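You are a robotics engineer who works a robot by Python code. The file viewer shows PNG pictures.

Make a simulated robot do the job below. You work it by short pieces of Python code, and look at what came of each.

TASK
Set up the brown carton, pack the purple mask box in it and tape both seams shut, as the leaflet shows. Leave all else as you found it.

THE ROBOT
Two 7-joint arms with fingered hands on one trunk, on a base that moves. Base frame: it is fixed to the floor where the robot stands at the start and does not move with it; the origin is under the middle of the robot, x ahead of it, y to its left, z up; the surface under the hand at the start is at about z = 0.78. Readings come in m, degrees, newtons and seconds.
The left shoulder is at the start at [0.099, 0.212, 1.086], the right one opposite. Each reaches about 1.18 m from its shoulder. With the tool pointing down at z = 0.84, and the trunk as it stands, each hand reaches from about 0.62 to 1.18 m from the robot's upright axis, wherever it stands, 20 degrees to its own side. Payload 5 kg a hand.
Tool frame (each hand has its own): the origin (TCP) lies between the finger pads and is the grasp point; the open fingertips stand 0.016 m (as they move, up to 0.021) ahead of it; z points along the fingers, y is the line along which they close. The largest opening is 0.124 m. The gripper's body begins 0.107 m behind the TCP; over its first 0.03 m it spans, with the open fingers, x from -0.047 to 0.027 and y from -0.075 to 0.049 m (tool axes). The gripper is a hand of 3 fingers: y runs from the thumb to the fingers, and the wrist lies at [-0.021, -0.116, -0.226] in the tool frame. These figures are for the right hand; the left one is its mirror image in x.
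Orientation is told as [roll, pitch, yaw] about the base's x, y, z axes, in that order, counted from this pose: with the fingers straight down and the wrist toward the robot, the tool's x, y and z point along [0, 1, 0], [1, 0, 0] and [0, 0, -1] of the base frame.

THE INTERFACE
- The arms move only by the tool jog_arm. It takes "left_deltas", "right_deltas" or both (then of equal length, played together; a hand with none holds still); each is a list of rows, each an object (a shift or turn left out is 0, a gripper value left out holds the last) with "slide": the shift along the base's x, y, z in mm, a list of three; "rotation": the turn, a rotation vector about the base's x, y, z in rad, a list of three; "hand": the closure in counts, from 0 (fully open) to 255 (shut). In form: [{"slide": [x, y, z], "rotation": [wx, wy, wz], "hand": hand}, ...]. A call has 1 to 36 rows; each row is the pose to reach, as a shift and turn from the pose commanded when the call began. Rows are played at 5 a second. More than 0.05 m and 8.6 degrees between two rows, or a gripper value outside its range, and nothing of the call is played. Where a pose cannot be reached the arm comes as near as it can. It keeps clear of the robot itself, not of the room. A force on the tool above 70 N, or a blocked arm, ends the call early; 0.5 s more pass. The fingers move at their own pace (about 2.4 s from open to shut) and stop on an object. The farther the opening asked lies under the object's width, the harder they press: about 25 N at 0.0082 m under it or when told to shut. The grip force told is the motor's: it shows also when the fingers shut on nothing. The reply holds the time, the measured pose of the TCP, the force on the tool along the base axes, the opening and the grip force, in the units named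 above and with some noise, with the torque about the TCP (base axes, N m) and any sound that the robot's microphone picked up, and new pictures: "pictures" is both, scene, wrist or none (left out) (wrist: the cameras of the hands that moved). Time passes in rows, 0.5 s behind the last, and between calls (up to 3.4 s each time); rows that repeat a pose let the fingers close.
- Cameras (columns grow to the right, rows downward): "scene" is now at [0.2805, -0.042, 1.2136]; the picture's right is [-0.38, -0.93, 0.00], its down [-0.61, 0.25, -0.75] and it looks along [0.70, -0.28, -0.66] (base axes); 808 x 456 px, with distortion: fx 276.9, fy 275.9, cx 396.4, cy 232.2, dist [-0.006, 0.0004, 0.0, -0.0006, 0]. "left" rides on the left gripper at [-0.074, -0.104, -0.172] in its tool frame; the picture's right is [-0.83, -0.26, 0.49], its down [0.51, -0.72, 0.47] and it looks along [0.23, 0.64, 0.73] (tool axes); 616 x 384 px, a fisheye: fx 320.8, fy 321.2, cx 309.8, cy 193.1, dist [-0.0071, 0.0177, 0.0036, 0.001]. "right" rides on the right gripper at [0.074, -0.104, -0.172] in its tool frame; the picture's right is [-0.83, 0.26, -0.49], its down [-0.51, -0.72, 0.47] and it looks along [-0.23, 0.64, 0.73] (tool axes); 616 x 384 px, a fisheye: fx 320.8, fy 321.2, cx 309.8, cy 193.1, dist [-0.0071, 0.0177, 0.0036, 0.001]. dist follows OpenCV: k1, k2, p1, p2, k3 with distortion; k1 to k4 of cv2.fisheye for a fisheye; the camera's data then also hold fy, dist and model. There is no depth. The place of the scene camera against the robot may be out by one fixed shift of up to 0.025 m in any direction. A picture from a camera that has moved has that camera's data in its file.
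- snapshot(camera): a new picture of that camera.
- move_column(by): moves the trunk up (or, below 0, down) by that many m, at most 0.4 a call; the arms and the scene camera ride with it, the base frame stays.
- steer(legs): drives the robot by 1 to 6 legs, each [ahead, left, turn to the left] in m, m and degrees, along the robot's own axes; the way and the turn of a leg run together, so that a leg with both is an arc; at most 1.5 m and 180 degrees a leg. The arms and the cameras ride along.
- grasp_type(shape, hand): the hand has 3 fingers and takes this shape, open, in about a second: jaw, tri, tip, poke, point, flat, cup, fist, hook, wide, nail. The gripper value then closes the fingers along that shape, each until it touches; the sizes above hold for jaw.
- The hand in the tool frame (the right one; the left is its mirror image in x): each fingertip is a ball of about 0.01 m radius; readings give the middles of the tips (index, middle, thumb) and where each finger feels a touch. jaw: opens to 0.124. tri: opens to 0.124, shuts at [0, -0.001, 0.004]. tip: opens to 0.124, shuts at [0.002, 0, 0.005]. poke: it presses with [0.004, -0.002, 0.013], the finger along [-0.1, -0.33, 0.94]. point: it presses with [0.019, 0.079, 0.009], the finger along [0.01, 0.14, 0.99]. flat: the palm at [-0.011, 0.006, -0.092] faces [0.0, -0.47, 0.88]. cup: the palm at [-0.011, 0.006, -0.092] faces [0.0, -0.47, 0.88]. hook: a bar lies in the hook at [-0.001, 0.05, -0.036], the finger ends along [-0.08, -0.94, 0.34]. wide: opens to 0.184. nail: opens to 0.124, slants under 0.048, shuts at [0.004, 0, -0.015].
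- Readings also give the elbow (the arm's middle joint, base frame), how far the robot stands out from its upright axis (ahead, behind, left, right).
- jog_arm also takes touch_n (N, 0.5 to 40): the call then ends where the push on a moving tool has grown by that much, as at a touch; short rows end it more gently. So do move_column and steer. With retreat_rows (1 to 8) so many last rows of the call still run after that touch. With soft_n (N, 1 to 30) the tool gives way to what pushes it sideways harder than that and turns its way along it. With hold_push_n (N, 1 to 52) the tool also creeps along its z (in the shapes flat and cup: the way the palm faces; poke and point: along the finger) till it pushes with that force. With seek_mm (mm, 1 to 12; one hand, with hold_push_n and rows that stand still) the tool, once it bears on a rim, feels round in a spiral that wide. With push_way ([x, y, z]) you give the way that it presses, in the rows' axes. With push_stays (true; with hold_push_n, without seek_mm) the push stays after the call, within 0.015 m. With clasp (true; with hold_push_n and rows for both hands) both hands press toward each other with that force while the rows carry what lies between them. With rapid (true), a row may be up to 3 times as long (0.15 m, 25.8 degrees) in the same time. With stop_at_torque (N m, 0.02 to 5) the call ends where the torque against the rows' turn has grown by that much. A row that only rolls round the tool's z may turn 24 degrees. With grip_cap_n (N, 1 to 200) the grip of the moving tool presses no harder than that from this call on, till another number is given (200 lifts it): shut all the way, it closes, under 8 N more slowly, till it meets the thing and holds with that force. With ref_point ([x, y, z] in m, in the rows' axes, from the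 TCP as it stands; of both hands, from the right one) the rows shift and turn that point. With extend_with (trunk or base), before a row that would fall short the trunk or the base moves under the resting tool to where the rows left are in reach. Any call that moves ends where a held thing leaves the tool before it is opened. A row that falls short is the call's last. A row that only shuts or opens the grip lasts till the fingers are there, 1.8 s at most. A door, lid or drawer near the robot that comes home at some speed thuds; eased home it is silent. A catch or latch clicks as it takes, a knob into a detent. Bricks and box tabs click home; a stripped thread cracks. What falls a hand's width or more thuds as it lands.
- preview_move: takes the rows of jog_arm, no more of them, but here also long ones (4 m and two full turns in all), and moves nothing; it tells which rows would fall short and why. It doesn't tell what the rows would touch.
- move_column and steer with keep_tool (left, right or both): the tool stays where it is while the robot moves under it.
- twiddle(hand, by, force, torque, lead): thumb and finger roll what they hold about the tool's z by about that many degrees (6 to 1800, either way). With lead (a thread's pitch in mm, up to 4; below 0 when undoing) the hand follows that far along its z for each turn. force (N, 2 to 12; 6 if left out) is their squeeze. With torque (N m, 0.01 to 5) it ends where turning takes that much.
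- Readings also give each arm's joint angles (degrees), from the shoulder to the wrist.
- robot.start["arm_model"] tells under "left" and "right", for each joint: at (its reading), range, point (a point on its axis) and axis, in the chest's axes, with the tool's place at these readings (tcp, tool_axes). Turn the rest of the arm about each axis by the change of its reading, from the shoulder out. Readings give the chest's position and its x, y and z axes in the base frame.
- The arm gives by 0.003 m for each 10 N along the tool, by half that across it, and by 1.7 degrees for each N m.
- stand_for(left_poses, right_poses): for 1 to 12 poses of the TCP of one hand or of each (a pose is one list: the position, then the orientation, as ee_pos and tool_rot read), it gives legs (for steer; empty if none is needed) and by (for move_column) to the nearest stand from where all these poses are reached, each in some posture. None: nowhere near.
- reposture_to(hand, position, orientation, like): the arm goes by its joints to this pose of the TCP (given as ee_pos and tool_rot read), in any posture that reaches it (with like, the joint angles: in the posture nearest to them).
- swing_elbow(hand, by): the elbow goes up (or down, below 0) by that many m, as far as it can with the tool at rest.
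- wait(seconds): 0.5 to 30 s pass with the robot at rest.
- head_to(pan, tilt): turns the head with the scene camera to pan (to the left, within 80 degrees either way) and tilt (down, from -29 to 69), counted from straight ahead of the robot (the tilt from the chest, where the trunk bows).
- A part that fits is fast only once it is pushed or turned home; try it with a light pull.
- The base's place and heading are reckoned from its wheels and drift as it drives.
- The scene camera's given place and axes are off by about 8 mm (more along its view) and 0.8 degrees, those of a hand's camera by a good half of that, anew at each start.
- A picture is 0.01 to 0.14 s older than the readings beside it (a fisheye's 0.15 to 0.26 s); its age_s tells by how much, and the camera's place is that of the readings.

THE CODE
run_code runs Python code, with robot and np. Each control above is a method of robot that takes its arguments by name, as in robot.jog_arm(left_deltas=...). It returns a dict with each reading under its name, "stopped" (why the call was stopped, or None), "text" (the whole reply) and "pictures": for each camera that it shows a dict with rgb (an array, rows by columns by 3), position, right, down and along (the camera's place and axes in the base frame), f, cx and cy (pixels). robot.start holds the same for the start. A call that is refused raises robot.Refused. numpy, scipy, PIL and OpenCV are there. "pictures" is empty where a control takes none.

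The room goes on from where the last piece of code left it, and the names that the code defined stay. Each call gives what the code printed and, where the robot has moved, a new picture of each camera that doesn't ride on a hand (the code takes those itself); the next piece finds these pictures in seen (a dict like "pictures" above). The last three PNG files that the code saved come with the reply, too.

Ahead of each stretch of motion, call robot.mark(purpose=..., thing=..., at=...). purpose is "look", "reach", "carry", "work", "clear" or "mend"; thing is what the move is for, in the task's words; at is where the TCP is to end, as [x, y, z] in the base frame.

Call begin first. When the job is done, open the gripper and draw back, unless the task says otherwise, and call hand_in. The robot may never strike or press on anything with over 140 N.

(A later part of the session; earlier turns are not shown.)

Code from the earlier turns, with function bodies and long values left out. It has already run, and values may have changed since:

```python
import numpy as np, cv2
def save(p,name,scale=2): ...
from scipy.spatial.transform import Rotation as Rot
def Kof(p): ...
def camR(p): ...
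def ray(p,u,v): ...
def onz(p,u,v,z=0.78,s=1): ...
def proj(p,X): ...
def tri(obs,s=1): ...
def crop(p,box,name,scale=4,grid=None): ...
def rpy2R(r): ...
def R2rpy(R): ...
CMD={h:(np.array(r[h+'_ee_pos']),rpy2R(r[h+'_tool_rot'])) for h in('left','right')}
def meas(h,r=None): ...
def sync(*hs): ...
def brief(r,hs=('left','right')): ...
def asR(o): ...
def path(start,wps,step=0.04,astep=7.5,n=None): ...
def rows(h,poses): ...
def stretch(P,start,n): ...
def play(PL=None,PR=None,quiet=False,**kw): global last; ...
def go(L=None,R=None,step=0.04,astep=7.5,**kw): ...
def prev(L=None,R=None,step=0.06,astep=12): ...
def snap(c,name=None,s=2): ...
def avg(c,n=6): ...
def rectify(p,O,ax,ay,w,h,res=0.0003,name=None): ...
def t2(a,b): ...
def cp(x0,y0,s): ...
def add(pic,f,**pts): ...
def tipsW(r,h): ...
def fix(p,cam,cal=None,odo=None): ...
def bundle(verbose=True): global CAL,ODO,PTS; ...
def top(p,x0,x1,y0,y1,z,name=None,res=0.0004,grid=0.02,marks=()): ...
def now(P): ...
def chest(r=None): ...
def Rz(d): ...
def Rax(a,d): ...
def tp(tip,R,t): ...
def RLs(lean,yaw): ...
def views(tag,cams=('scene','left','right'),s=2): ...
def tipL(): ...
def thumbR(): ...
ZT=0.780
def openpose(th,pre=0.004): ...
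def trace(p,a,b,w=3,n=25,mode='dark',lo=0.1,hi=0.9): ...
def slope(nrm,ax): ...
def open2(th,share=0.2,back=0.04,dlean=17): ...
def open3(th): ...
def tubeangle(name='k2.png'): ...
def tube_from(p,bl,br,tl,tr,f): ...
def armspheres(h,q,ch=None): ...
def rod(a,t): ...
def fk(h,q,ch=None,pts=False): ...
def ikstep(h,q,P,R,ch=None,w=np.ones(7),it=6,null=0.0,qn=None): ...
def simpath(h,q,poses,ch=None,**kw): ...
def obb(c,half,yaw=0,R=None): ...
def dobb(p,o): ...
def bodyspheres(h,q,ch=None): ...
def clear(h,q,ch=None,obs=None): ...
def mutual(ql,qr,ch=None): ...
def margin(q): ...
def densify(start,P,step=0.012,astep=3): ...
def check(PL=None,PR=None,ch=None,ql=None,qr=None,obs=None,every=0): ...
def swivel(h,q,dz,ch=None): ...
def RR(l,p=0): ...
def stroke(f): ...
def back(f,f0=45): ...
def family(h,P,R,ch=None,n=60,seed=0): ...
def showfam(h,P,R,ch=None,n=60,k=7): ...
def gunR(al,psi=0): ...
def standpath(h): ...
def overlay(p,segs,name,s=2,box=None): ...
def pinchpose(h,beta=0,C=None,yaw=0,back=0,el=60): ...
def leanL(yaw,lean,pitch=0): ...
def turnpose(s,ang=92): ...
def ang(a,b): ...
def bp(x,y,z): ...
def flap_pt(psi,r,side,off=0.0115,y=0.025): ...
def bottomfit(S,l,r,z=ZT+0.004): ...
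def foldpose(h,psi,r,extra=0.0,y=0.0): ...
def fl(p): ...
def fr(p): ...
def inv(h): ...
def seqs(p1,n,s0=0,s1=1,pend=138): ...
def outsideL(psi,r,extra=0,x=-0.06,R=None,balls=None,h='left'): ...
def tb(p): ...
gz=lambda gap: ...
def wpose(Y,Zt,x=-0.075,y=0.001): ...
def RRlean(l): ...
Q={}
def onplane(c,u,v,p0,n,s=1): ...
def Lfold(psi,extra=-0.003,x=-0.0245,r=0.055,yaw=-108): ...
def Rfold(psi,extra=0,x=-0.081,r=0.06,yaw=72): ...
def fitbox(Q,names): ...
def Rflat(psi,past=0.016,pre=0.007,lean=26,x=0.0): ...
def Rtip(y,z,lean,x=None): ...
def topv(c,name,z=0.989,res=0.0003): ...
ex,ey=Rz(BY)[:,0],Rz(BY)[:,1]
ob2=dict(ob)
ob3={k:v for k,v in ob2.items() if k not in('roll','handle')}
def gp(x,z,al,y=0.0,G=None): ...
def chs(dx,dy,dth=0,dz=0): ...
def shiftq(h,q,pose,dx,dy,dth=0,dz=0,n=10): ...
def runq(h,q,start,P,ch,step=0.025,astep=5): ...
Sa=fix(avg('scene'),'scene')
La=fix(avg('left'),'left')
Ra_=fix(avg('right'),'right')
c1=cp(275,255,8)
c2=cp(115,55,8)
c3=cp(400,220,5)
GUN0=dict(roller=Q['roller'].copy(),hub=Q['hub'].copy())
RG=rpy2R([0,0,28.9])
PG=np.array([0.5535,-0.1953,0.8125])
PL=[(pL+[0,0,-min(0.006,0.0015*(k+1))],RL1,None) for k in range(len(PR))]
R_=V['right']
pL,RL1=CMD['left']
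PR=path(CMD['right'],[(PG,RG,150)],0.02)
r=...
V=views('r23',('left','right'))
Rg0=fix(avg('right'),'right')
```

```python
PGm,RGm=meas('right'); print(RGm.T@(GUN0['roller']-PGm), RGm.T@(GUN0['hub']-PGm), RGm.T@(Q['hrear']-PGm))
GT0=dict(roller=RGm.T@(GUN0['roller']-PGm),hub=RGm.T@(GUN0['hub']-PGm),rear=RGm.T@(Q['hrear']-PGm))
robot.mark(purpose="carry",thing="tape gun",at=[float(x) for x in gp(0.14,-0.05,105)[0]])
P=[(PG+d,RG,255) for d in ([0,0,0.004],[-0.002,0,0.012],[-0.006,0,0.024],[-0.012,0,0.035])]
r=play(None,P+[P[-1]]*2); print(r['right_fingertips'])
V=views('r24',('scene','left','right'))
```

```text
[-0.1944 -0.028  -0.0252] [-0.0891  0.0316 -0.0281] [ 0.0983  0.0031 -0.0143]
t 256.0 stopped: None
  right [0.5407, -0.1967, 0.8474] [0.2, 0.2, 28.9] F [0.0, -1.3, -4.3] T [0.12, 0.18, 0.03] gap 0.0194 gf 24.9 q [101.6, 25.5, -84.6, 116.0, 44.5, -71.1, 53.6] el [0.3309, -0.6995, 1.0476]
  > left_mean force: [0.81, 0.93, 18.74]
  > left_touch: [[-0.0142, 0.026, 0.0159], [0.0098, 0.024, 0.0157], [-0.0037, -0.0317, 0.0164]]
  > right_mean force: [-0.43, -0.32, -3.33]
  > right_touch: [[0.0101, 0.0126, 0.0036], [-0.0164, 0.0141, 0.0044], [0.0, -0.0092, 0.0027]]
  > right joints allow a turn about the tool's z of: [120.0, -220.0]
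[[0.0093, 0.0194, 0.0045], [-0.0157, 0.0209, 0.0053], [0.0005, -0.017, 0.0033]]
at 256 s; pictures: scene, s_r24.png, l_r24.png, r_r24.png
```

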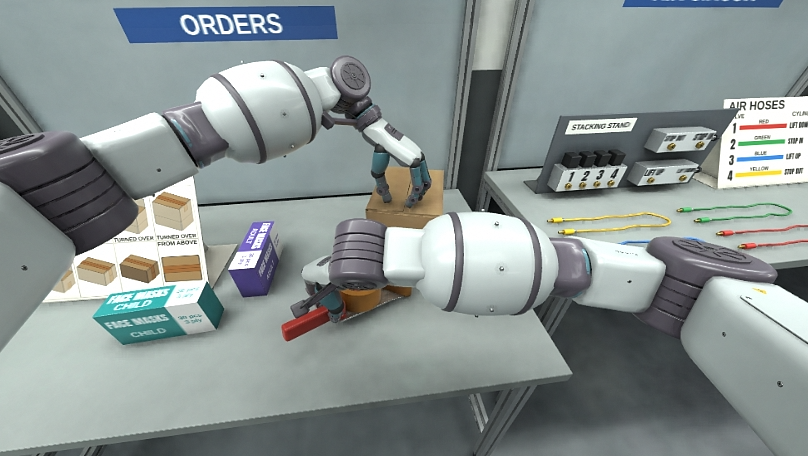

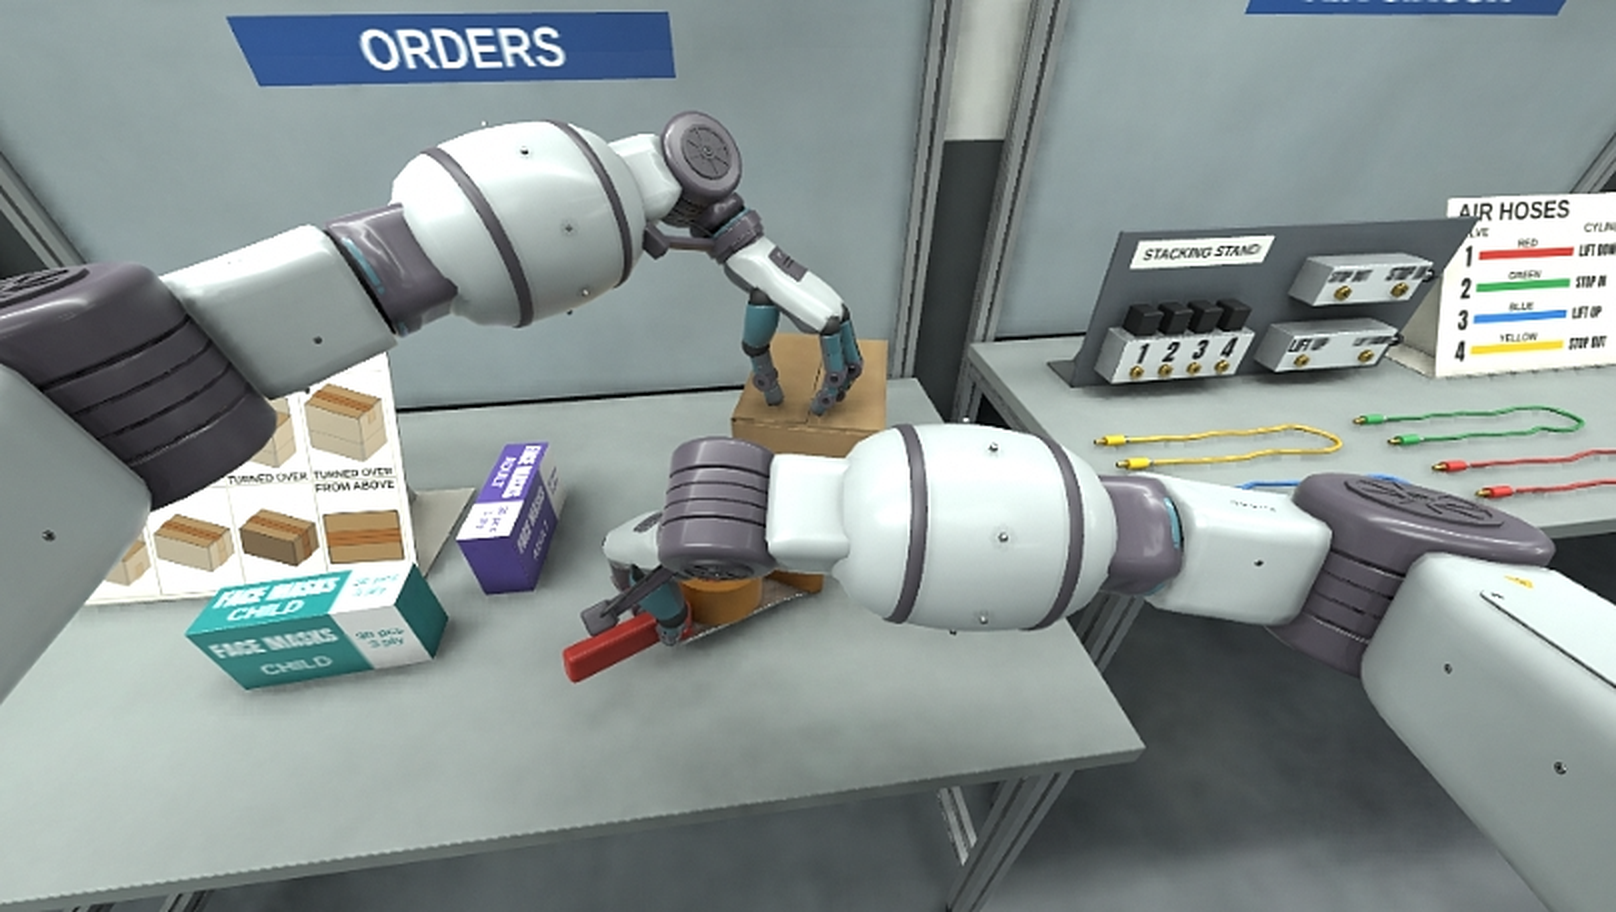

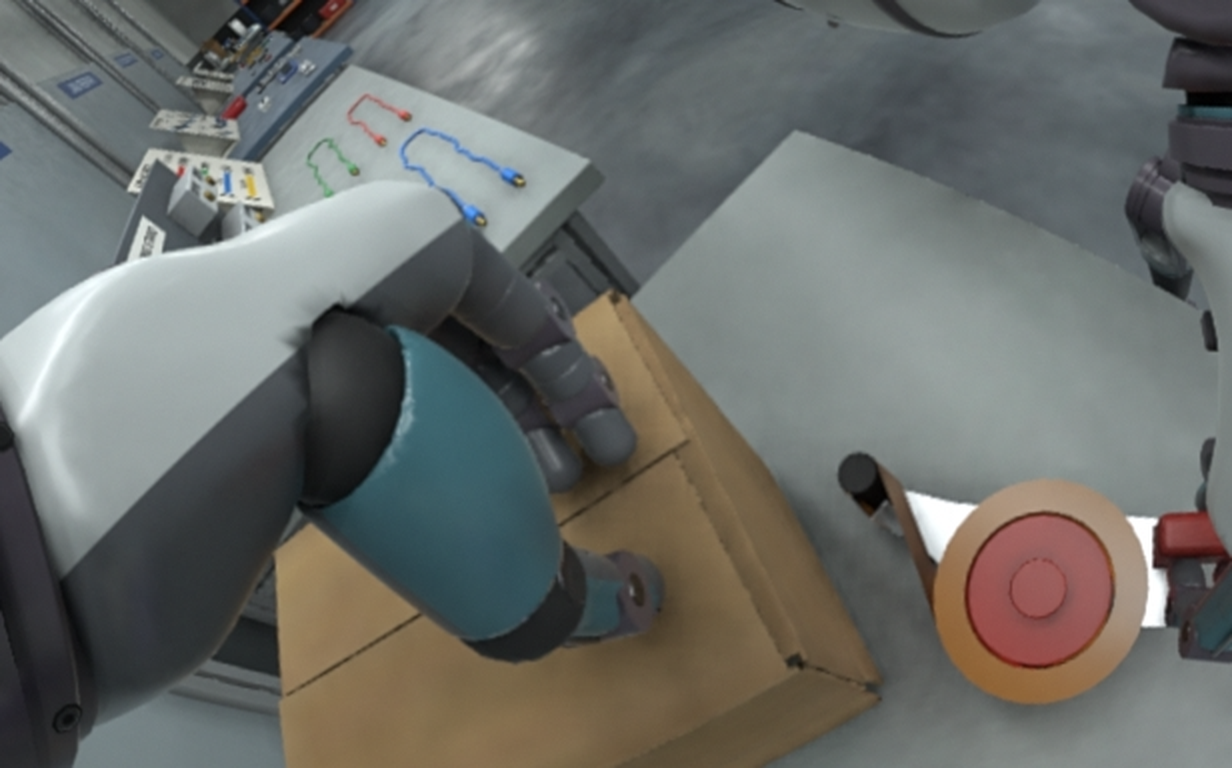

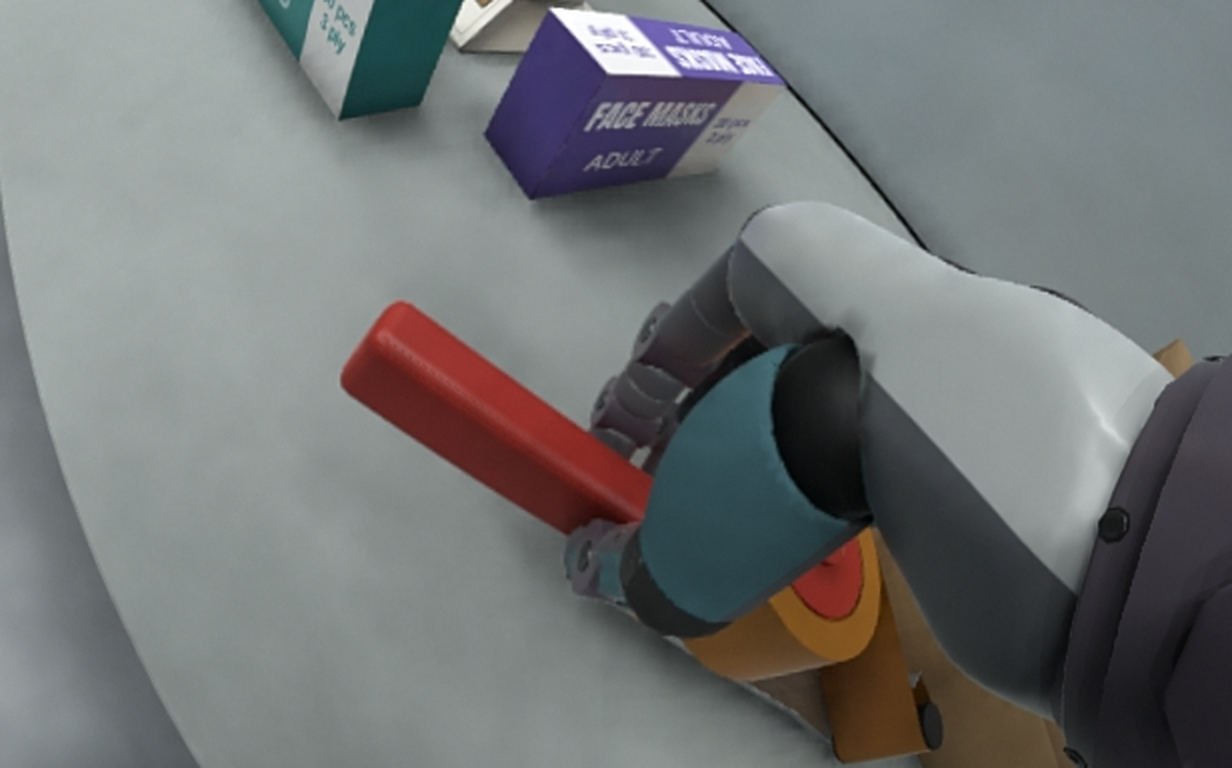

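```python
from scipy.optimize import least_squares
def gunpts():
    P=[]
    for a in np.linspace(0,2*np.pi,24,endpoint=False):
        for z in (-0.025,0.0295):
            P.append([-0.0891+0.054*np.cos(a),0.0316+0.054*np.sin(a),z]); P.append([-0.1944+0.012*np.cos(a),-0.028+0.012*np.sin(a),z])
    P+=[[0.1,0.002+s,z] for s in(-0.011,0.011) for z in(-0.015,0.017)]+[[-0.183,-0.0025,z] for z in (-0.025,0.0295)]+[[-0.2,-0.028,0.0325],[-0.02,-0.012,0.0325],[-0.02,0.04,0.0325]]
    return np.array(P)
GP=gunpts()
def gunfit(obs,tool,x0=None,w=1.0):
    """in-hand pose of the gun: rotation about the grip point (+ small shift); obs: (cam,name,u,v) in 2x pixels"""
    p,R=tool; g=np.array([-0.002,0.002,0.003])
    def f(x):
        Rg_=Rot.from_rotvec(x[:3]).as_matrix(); o=[]
        for c,n,u,v in obs:
            X=p+R@(g+x[3:]+Rg_@(GT0[n]-g)); o+=list(proj(c,X)[0]-(np.array([u,v])+0.5)/2+0.5)
        return np.r_[o,x[3:]/0.001*w,x[:3]*2]
    s=least_squares(f,np.zeros(6)); return s.x,s.fun.round(1)
x,res=gunfit([(Rg0,'roller',989,724),(Rg0,'rear',368,345)],Rg0['tool']); print('before',np.degrees(x[:3]).round(1),x[3:].round(4),res)
x,res=gunfit([(V['right'],'roller',931,725),(V['right'],'rear',388,322),(V['left'],'roller',858,472),(V['left'],'hub',1038,588),(V['scene'],'rear',567,657)],meas('right')); print(np.degrees(x[:3]).round(1),x[3:].round(4),res)
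def gpiv(th,yaw,xy,up=0.0):
    R=rpy2R([th,0,yaw]); pv=np.array([-0.1944,-0.028,0.0295]); p=np.array([xy[0],xy[1],0])-R@pv
    p[2]=ZT+up-(GP@R.T)[:,2].min(); return (p,R,255)
def gunclear(P,obs):
    return min((min(dobb(x,o) for x in p[0]+GP@p[1].T),k,i) for i,p in enumerate(P) for k,o in obs.items())
W=[gpiv(12,28.5,(0.605,-0.382),-0.001),gpiv(25,26,(0.585,-0.392),-0.002),gpiv(40,22,(0.565,-0.405),-0.002),gpiv(55,17,(0.55,-0.42),-0.001),gpiv(72,12,(0.545,-0.45),0.03),gpiv(90,2,(0.56,-0.52),0.11)]
P=path(CMD['right'],W,0.03,6)
print(len(P),gunclear(P,{'carton':ob2['carton']})); o=check(None,P,obs=ob3,every=2)
```

```text
before [-2.1 -0.3 -0.4] [-0.0004 -0.      0.0001] [-0.  -0.  -0.2 -0.1 -0.4 -0.   0.1 -0.1 -0.  -0. ]
[-1.1  9.5 -1.3] [ 0.0003 -0.0006  0.0014] [ 0.3 -1.1  1.  -0.2  0.3  0.2  1.1 -1.4  0.5 -0.6  0.3 -0.6  1.4 -0.   0.3 -0. ]
22 (np.float64(-0.017121018744051794), 'carton', 15)
right n 22 err 0.0000@15 clear 0.024 palm2-carton@13 margin (22, 5) @ 21 qend [ 68.  58. -34. 101. 142. -39.  20.] elbow [ 0.06 -0.88  0.99]
    0 [101.  27. -83. 115.  47. -68.  53.] 0.129 palm2-carton
    2 [ 99.  30. -81. 115.  53. -62.  51.] 0.111 palm2-carton
    4 [ 98.  34. -77. 115.  61. -58.  50.] 0.093 palm2-carton
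    6 [ 96.  39. -73. 115.  70. -53.  48.] 0.075 palm2-carton
    8 [ 94.  43. -69. 114.  80. -48.  45.] 0.058 palm2-carton
    10 [ 90.  48. -65. 113.  91. -42.  41.] 0.039 palm2-carton
    12 [ 85.  51. -59. 111. 103. -40.  34.] 0.026 palm2-carton
    14 [ 81.  53. -53. 109. 115. -39.  28.] 0.032 palm2-carton
    16 [ 76.  55. -47. 106. 125. -39.  24.] 0.070 palm2-carton
    18 [ 73.  57. -41. 105. 132. -39.  21.] 0.116 palm2-carton
    20 [ 70.  58. -36. 102. 139. -39.  20.] 0.163 palm2-carton
mutual 0.067 palm2 palm2
at 256 s; pictures: none, as the robot has not moved
```

```python
G_T=np.array([-0.1944,-0.028,0.003])
W=[gpiv(12,28,(0.595,-0.382),-0.001),gpiv(25,25,(0.56,-0.39),-0.002),gpiv(40,20,(0.53,-0.40),-0.002),gpiv(55,14,(0.51,-0.42),-0.001),gpiv(72,7,(0.505,-0.46),0.035),gpiv(88,-2,(0.54,-0.55),0.13)]
W2=[gp(-0.06,0.0,95,-0.17),gp(0.10,0.015,100,-0.13),gp(0.165,-0.01,105,-0.05),gp(0.16,-0.05,105)]
P=path(CMD['right'],W,0.03,6); Pb=path(P[-1][:2],W2,0.04,6)
print(len(P),len(Pb),gunclear(P+Pb,{'carton':ob2['carton']}),gunclear(P+Pb,{'wall':ob2['wall']})); o=check(None,P+Pb,obs=ob3,every=3)
P2=path(Pb[-1][:2],[gp(0.133,0.003,105)[:2],gp(0.12,0.0165,100)[:2],gp(-0.01,0.0165,100)[:2],gp(-0.115,0.0165,80)[:2],gp(-0.133,0.0,45)[:2],gp(-0.133,-0.06,38)[:2],gp(-0.14,-0.06,80)[:2]])
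o2=check(None,P2,qr=o['right'][-1],obs=ob3,every=3)
```

```text
23 14 (np.float64(-0.007953357770977082), 'carton', 32) (np.float64(0.06770999102485417), 'wall', 36)
right n 37 err 0.0000@36 clear 0.057 palm2-carton@13 margin (22, 5) @ 22 qend [108.  16. -53.  30. 124. -39.  32.] elbow [ 0.38 -0.63  1.11]
    0 [101.  27. -83. 116.  47. -69.  53.] 0.131 palm2-carton
    3 [ 98.  33. -79. 117.  55. -61.  53.] 0.114 palm2-carton
    6 [ 95.  40. -73. 119.  66. -53.  54.] 0.101 palm2-carton
    9 [ 90.  48. -67. 120.  79. -44.  52.] 0.080 palm2-carton
    12 [ 84.  56. -61. 118.  97. -35.  43.] 0.057 palm2-carton
    15 [ 76.  61. -50. 116. 118. -31.  31.] 0.083 palm2-carton
    18 [ 71.  63. -41. 112. 130. -33.  25.] 0.141 palm2-carton
    21 [ 67.  64. -34. 107. 140. -35.  22.] 0.207 palm2-carton
    24 [ 79.  62. -42. 103. 132. -27.  36.] 0.230 palm2-carton
    27 [ 96.  56. -57.  92. 118. -21.  54.] 0.228 palm2-carton
    30 [101.  43. -56.  71. 121. -31.  47.] 0.217 palm2-carton
    33 [107.  26. -55.  44. 123. -39.  39.] 0.151 palm2-wall
    36 [108.  16. -53.  30. 124. -39.  32.] 0.110 palm2-wall
mutual 0.100 palm2 palm2
right n 25 err 0.0000@6 clear 0.054 f18-table@18 margin (19, 4) @ 16 qend [ 75.  47. -47. 117.  25. -15. 121.] elbow [ 0.14 -0.82  0.96]
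    0 [108.  19. -56.  39. 122. -36.  39.] 0.123 palm2-wall
    3 [108.  32. -64.  65. 115. -24.  56.] 0.168 palm2-carton
    6 [116.  44. -84.  87.  99.  -9.  85.] 0.161 palm2-carton
    9 [ 98.  48. -62. 105.  47. -14. 118.] 0.167 flange-carton
    12 [ 80.  47. -47. 118.  25. -15. 119.] 0.162 palm1-carton
    15 [ 63.  43. -37. 123.   7.  -4. 109.] 0.124 f21-table
    18 [ 49.  38. -32. 121.  -3.  12.  97.] 0.054 f18-table
    21 [ 60.  42. -38. 120.   8.  -3. 110.] 0.091 f21-table
    24 [ 75.  47. -47. 117.  25. -15. 121.] 0.104 palm2-carton
mutual 0.044 palm2 palm2
at 256 s; pictures: none, as the robot has not moved
```

```python
print(gunclear(P,{'carton':ob2['carton']}))
r=play(None,P+[P[-1]]*2); print(r['right_fingertips'])
V=views('r25')
```

```text
(np.float64(0.013719538047659408), 'carton', 17)
t 261.2 stopped: None
  right [0.5646, -0.5745, 1.1182] [87.9, -0.4, -1.7] F [0.3, -0.3, -5.1] T [-0.03, 0.11, -0.01] gap 0.019 gf 25.1 q [66.8, 65.3, -32.5, 105.8, 143.6, -35.3, 20.0] el [0.0203, -0.8974, 1.028]
  > left_mean force: [0.38, 1.56, 18.53]
  > left_touch: [[-0.0142, 0.0263, 0.0162], [0.01, 0.024, 0.0161], [-0.0051, -0.0319, 0.0153]]
  > right_mean force: [0.02, -0.56, -3.91]
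  > right_touch: [[0.0091, 0.0115, 0.0037], [-0.0156, 0.0111, 0.0029], [0.0005, -0.0102, 0.0038]]
  > right joints allow a turn about the tool's z of: [160.0, -150.0]
[[0.0079, 0.0191, 0.0037], [-0.0154, 0.0183, 0.0041], [0.0005, -0.018, 0.0037]]
at 261 s; pictures: scene, s_r25.png, l_r25.png, r_r25.png
```

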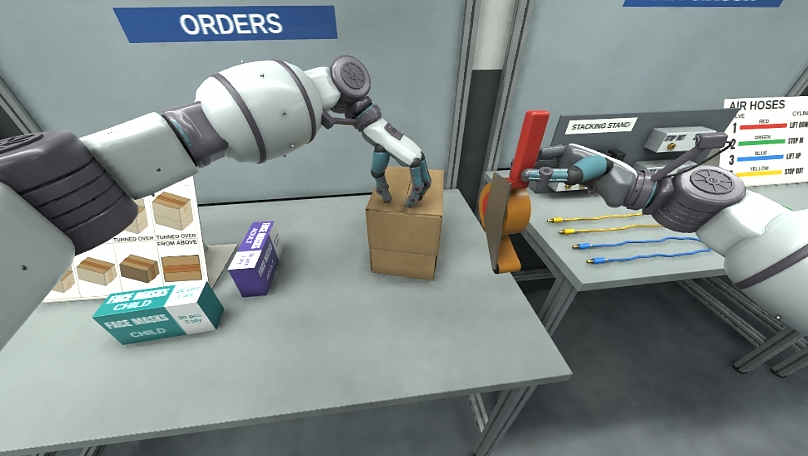

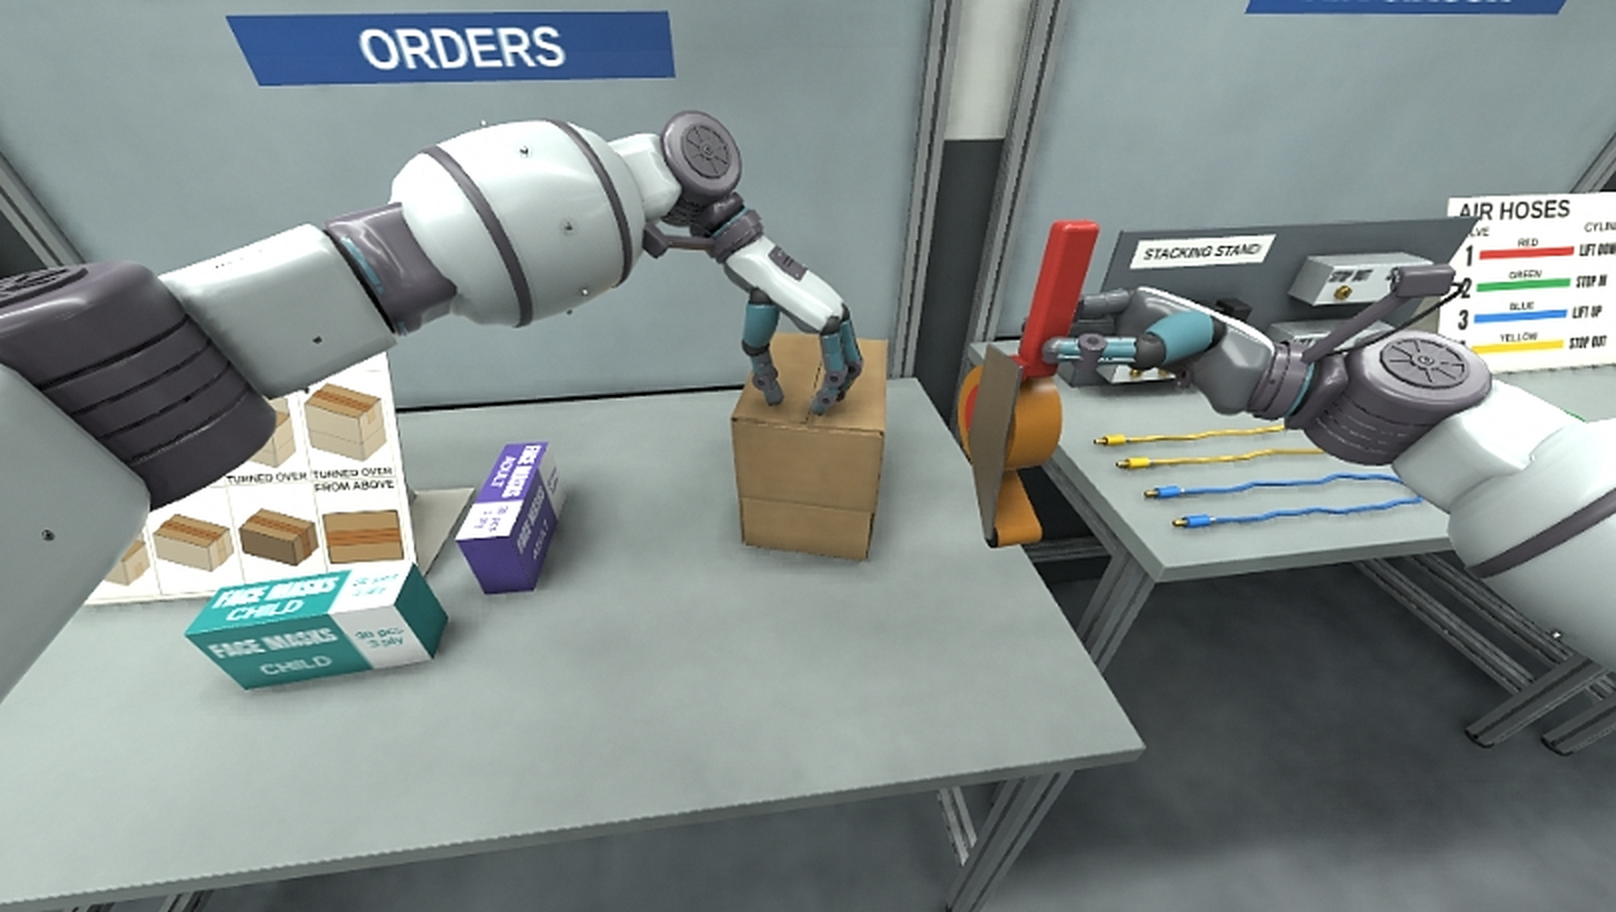

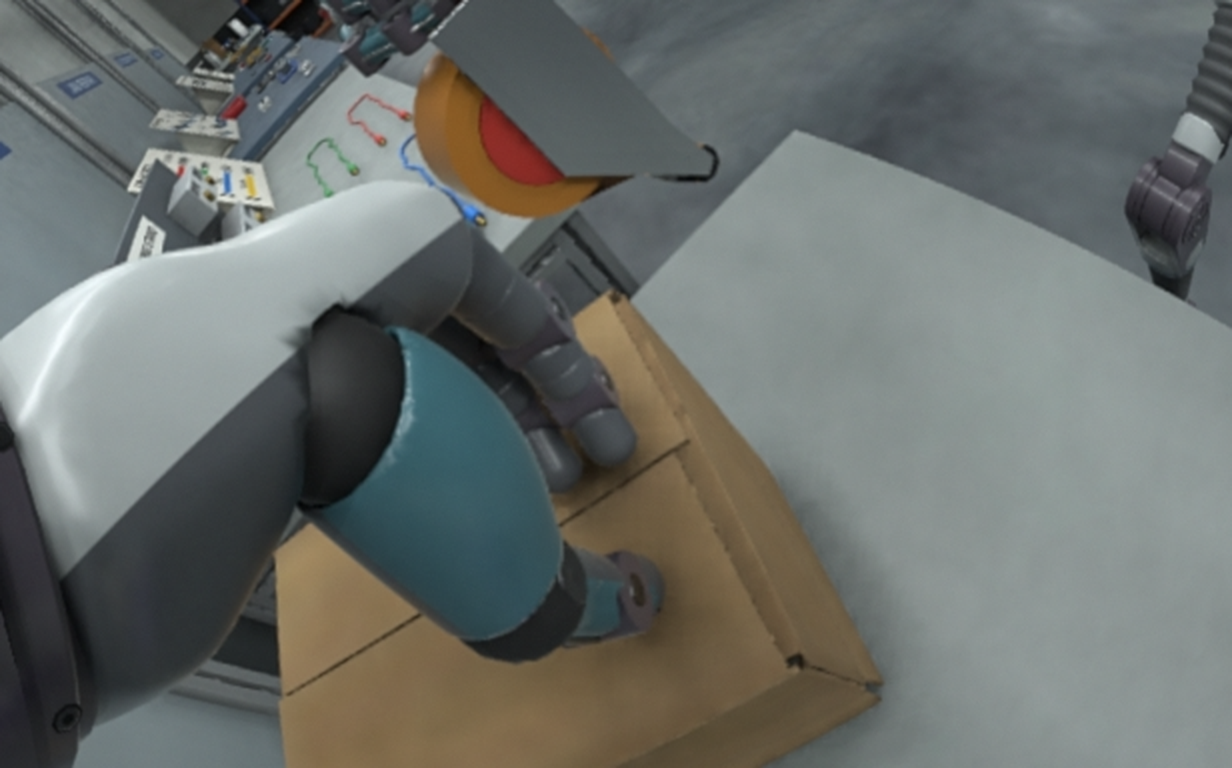

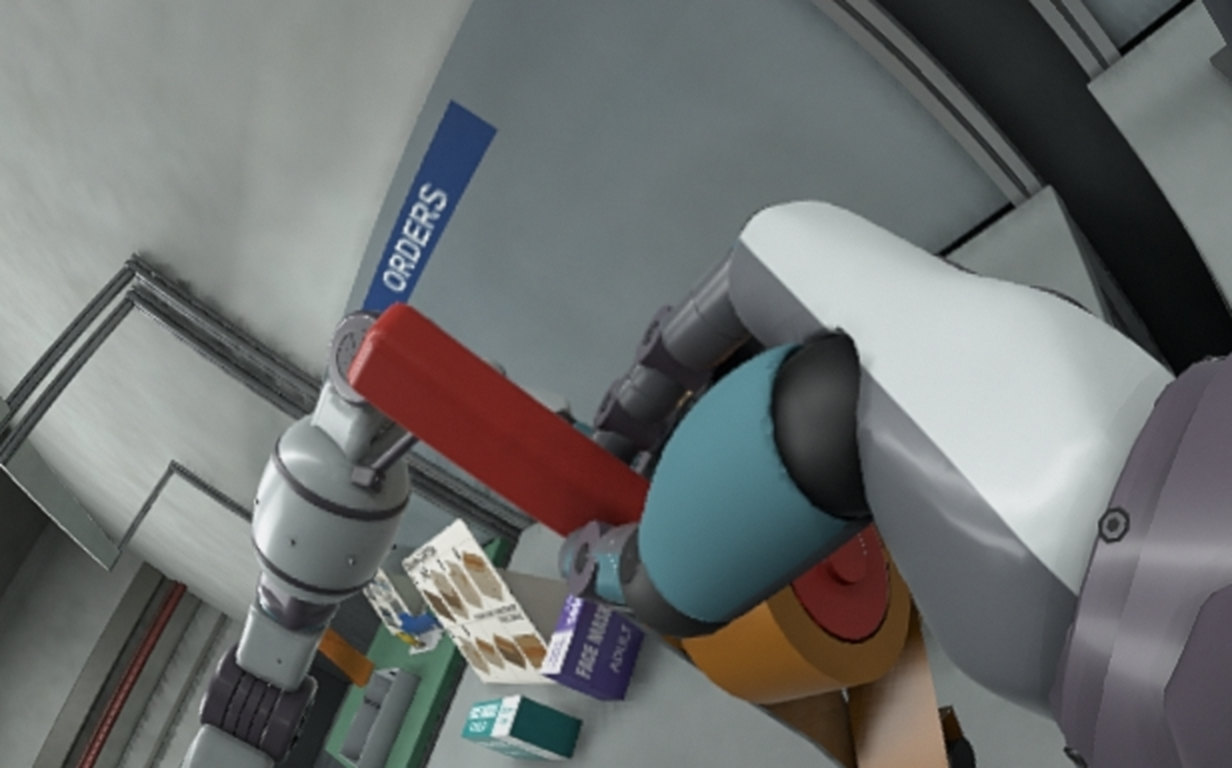

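```python
Sa=fix(avg('scene'),'scene'); La=fix(avg('left'),'left'); Ra_=fix(avg('right'),'right')
crop(Sa,(465,100,575,285),'c1.png',6,10); crop(La,(195,0,375,120),'c2.png',6,10); crop(Ra_,(160,140,500,384),'c3.png',4,10)
```

```text
at 261 s; pictures: c1.png, c2.png, c3.png
```

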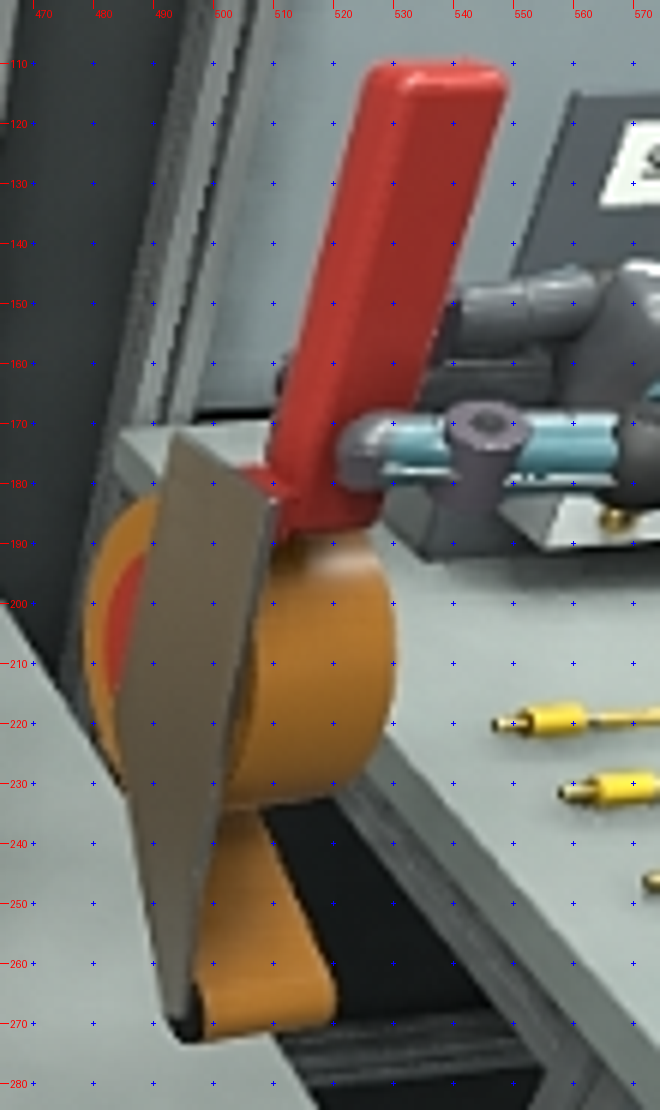

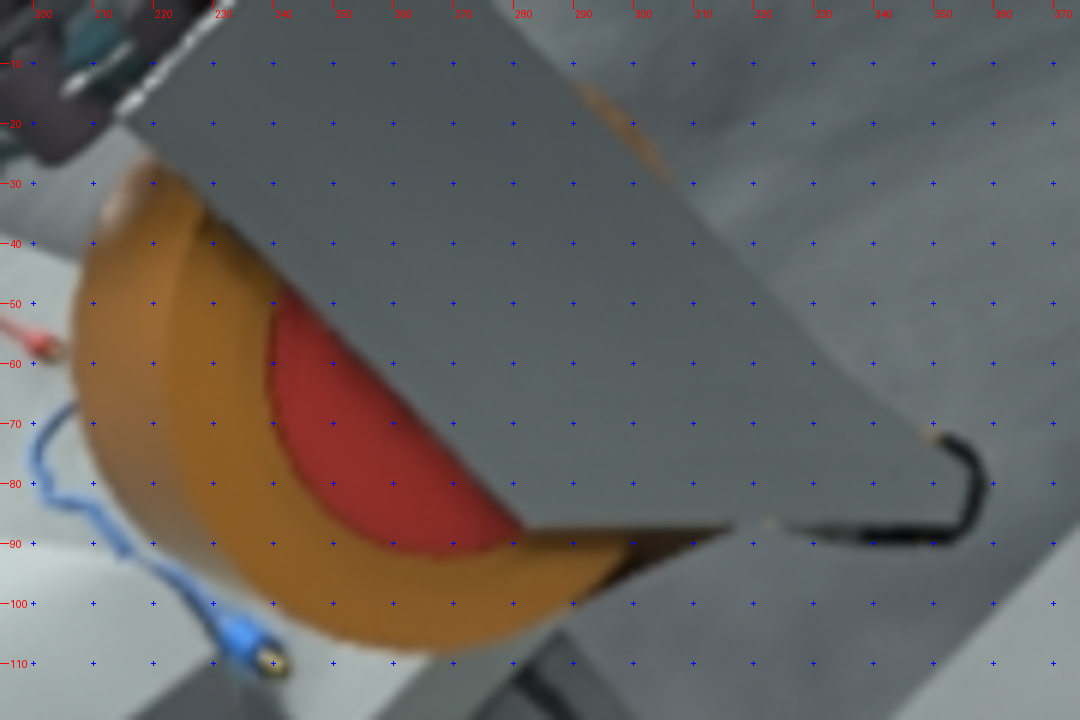

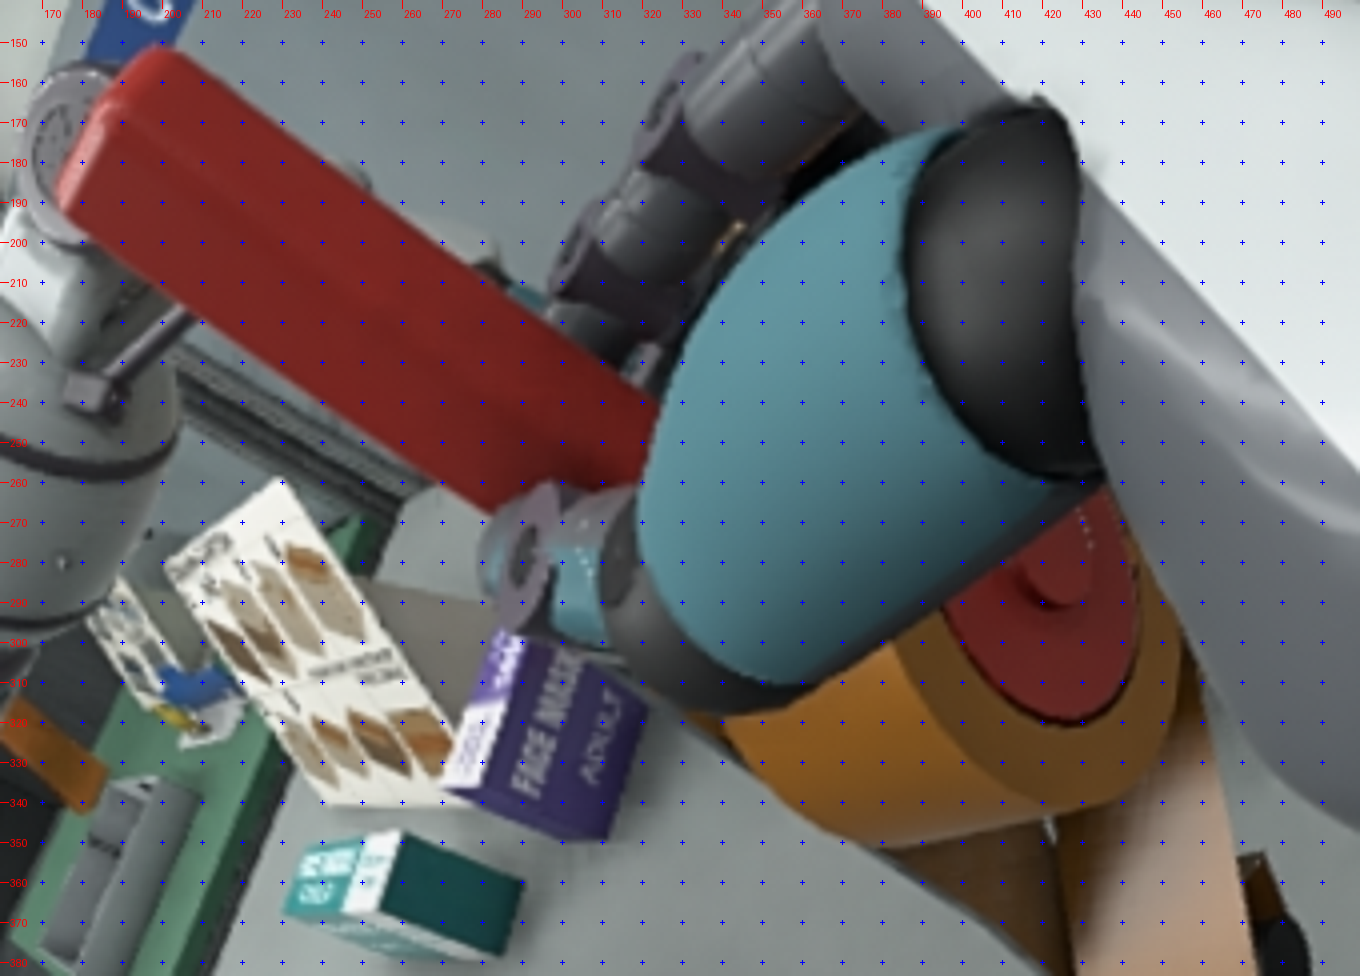

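```python
c1=cp(465,100,6); c2=cp(195,0,6); c3=cp(160,140,4)
def px2(uv): return tuple((np.array(uv)+0.5)*2-0.5)
GT0['rollerP']=np.array([-0.1944,-0.028,0.029])
obs=[(Ra_,'hub',*px2(c3(1058,568))),(Ra_,'roller',*px2(c3(1280,962))),(Ra_,'rear',*px2(c3(138,80))),(Sa,'rear',*px2(c1(490,70))),(Sa,'roller',*px2(c1(322,995))),(Sa,'rollerP',*px2(c1(188,1010))),(La,'rollerP',*px2(c2(928,487)))]
for w in (1,0.3):
    x,res=gunfit(obs,meas('right'),w=w); print(np.degrees(x[:3]).round(1),x[3:].round(4),res)
x2,res=gunfit(obs[:3],meas('right')); print(np.degrees(x2[:3]).round(1),x2[3:].round(4),res)
p,R=meas('right')
def inhand(x,pt): g=np.array([-0.002,0.002,0.003]); return g+x[3:]+Rot.from_rotvec(x[:3]).as_matrix()@(np.array(pt)-g)
for nm,o in dict(A=[(Sa,*c1(177,430)),(La,*c2(118,122))],B=[(Sa,*c1(117,705)),(La,*c2(528,528))],rollP=[(Sa,*c1(188,1010)),(La,*c2(928,487))],roll=[(Sa,*c1(322,995)),(Ra_,*c3(1280,962))],rear=[(Sa,*c1(490,70)),(Ra_,*c3(138,80))]).items():
    X,e=tri(o); t=R.T@(X-p); g=np.array([-0.002,0.002,0.003]); print(nm,t.round(4),e,'gun frame',(Rot.from_rotvec(x[:3]).as_matrix().T@(t-g-x[3:])+g).round(4))
print(inhand(x,G_T),inhand(x2,G_T))
```

```text
[-1.1  2.8  5.2] [-0.001  -0.0026  0.0014] [ 1.1 -7.3  0.9  2.9 -1.5 -1.1  0.   0.4  1.9  0.2 -0.6  0.2  6.4  2.6 -1.  -2.6  1.4 -0.   0.1  0.2]
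[0.2 3.1 5. ] [-0.0012 -0.0036  0.0013] [ 0.5 -6.8  1.3  2.7 -1.5 -0.2  0.5  0.8  1.8  0.3 -0.4  0.6  6.9  2.2 -0.4 -1.1  0.4  0.   0.1  0.2]
[-0.3  4.   4.8] [-0.0022 -0.0036  0.0013] [ 0.3 -5.8 -1.1  2.8  0.4 -0.  -2.2 -3.6  1.3 -0.   0.1  0.2]
A [-0.0156  0.0408  0.0347] [0.0006, 0.0006] gun frame [-0.0122  0.0455  0.0327]
B [-0.1171  0.0329  0.0423] [0.0002, 0.0002] gun frame [-0.1143  0.0465  0.0348]
rollP [-0.1882 -0.0457  0.0362] [0.0037, 0.0037] gun frame [-0.1916 -0.0256  0.0249]
roll [-0.1947 -0.0454 -0.0115] [0.0002, 0.0002] gun frame [-0.1954 -0.025  -0.023 ]
rear [ 0.0956  0.0094 -0.0178] [0.0008, 0.0008] gun frame [ 0.0985  0.0042 -0.0138]
[-0.192  -0.0483  0.0144] [-0.1929 -0.0475  0.0179]
at 261 s; pictures: none, as the robot has not moved
```

```python
crop(Sa,(355,160,455,290),'c1.png',8,10); crop(La,(125,130,455,384),'c2.png',4,10)
p,R=meas('right'); n=R@Rot.from_rotvec(np.radians([0.5,3.7,5])).as_matrix()[:,2]; A_=p+R@np.array([-0.0156,0.0408,0.0347])
Rin=Rot.from_rotvec(np.radians([0.5,3.7,5])).as_matrix()
for nm,(c,uv) in dict(rearneg=(Sa,c1(277,497)),e1=(La,c2(492,0)),e2=(La,c2(820,335)),e3=(La,c2(925,432)),tip=(La,c2(965,480)),bl=(La,c2(770,522)),blc=(La,c2(945,525))).items():
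    X=onplane(c,*uv,A_,n); t=Rin.T@(R.T@(X-p)-np.array([-0.193,-0.046,0.0155])); print(nm,'u %.4f v %.4f'%(-t[0],t[1]))
```

```text
rearneg u -0.1843 v 0.0098
e1 u -0.1521 v 0.0131
e2 u -0.0593 v 0.0050
e3 u -0.0252 v -0.0007
tip u -0.0093 v -0.0017
bl u -0.0399 v 0.0371
blc u -0.0057 v 0.0081
at 261 s; pictures: c1.png, c2.png
```

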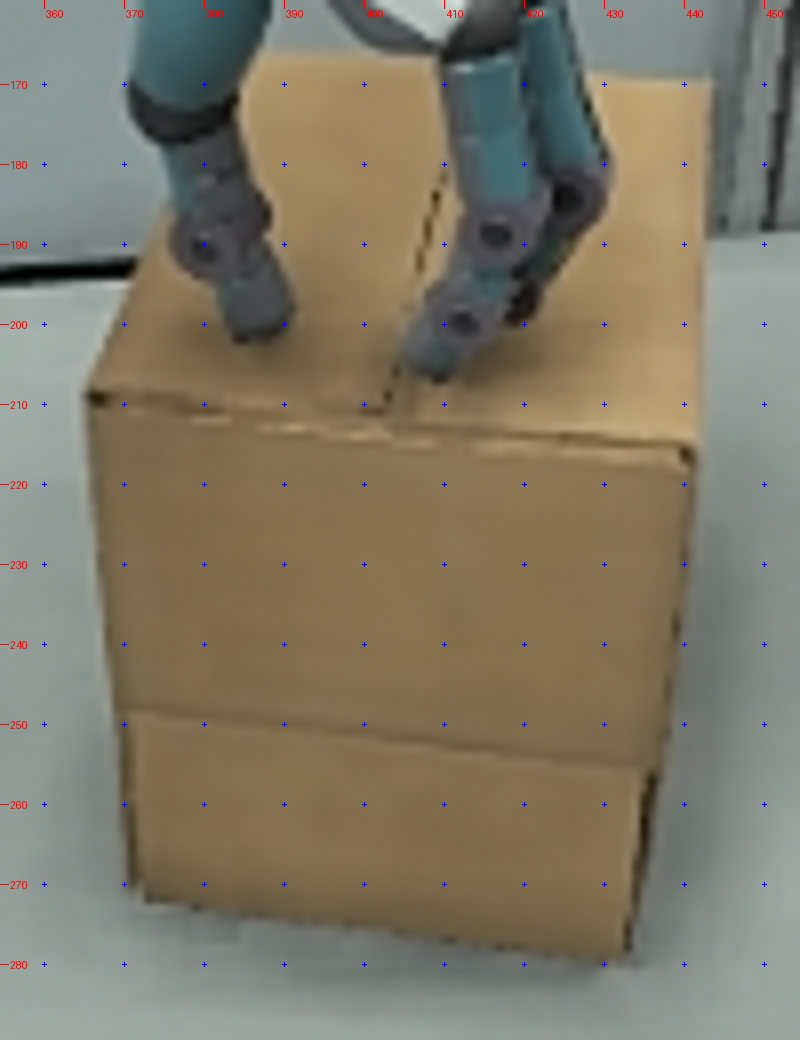

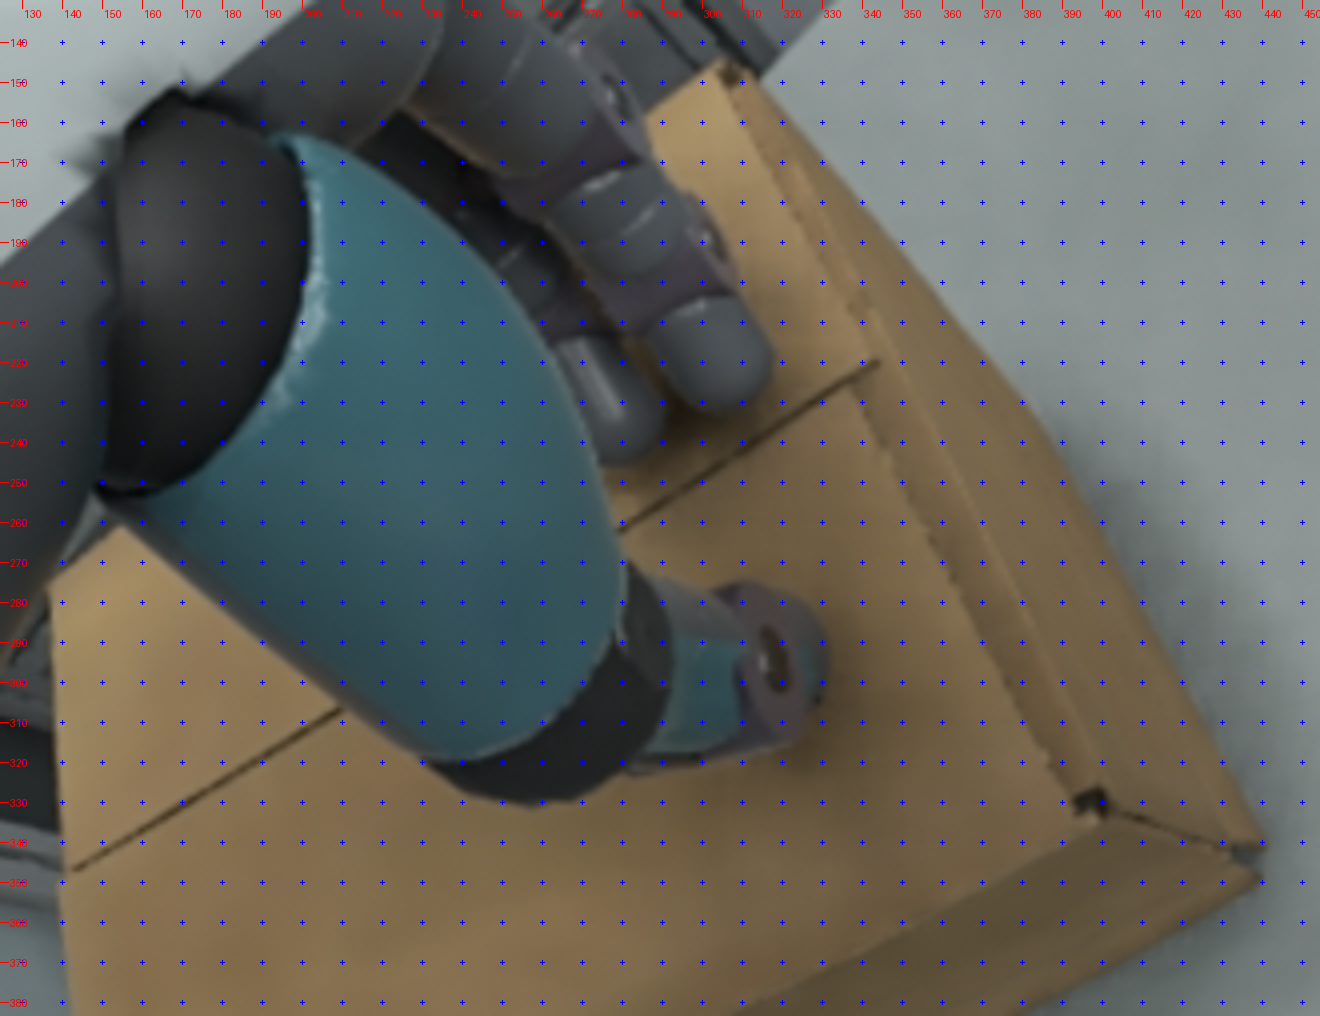

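```python
c1=cp(355,160,8); c2=cp(125,130,4)
for nm,(s_,l_) in dict(NL=((92,398),(1098,803)),NR=((688,455),(733,72)),seam=((385,415),(866,370)),FR=((712,80),(48,587))).items():
    X,e=tri([(Sa,*c1(*s_)),(La,*c2(*l_))]); print(nm,tb(X).round(4),e,'S',tb(onz(Sa,*c1(*s_),0.9875)).round(4),'L',tb(onz(La,*c2(*l_),0.9875)).round(4))
print('seam far L',tb(onz(La,*c2(72,872),0.989)),'seam mid S',tb(onz(Sa,*c1(445,172),0.989)),'L',tb(onz(La,*c2(340,710),0.989)),'near L',tb(onz(La,*c2(880,362),0.989)))
print('wall crease',tb(onplane(Sa,*c1(390,738),bp(-0.121,0,0),ex)))
```

```text
NL [-0.1148  0.0846  0.0031] [0.0015, 0.0015] S [-0.1157  0.0858  0.003 ] L [-0.1141  0.0832  0.003 ]
NR [-0.1217 -0.0844  0.0032] [0.0012, 0.0012] S [-0.1231 -0.0837  0.003 ] L [-0.1211 -0.0862  0.003 ]
seam [-0.1157  0.0002  0.0053] [0.0013, 0.0013] S [-0.1138  0.0014  0.003 ] L [-0.1146 -0.0027  0.003 ]
FR [ 0.1157 -0.0885  0.0059] [0.0, 0.0] S [ 0.1222 -0.0887  0.003 ] L [ 0.1198 -0.0918  0.003 ]
seam far L [ 0.1156 -0.003   0.0045] seam mid S [ 0.0347 -0.0005  0.0045] L [ 0.0142 -0.0025  0.0045] near L [-0.1177 -0.0014  0.0045]
wall crease [-0.121  -0.0017 -0.1123]
at 261 s; pictures: none, as the robot has not moved
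```

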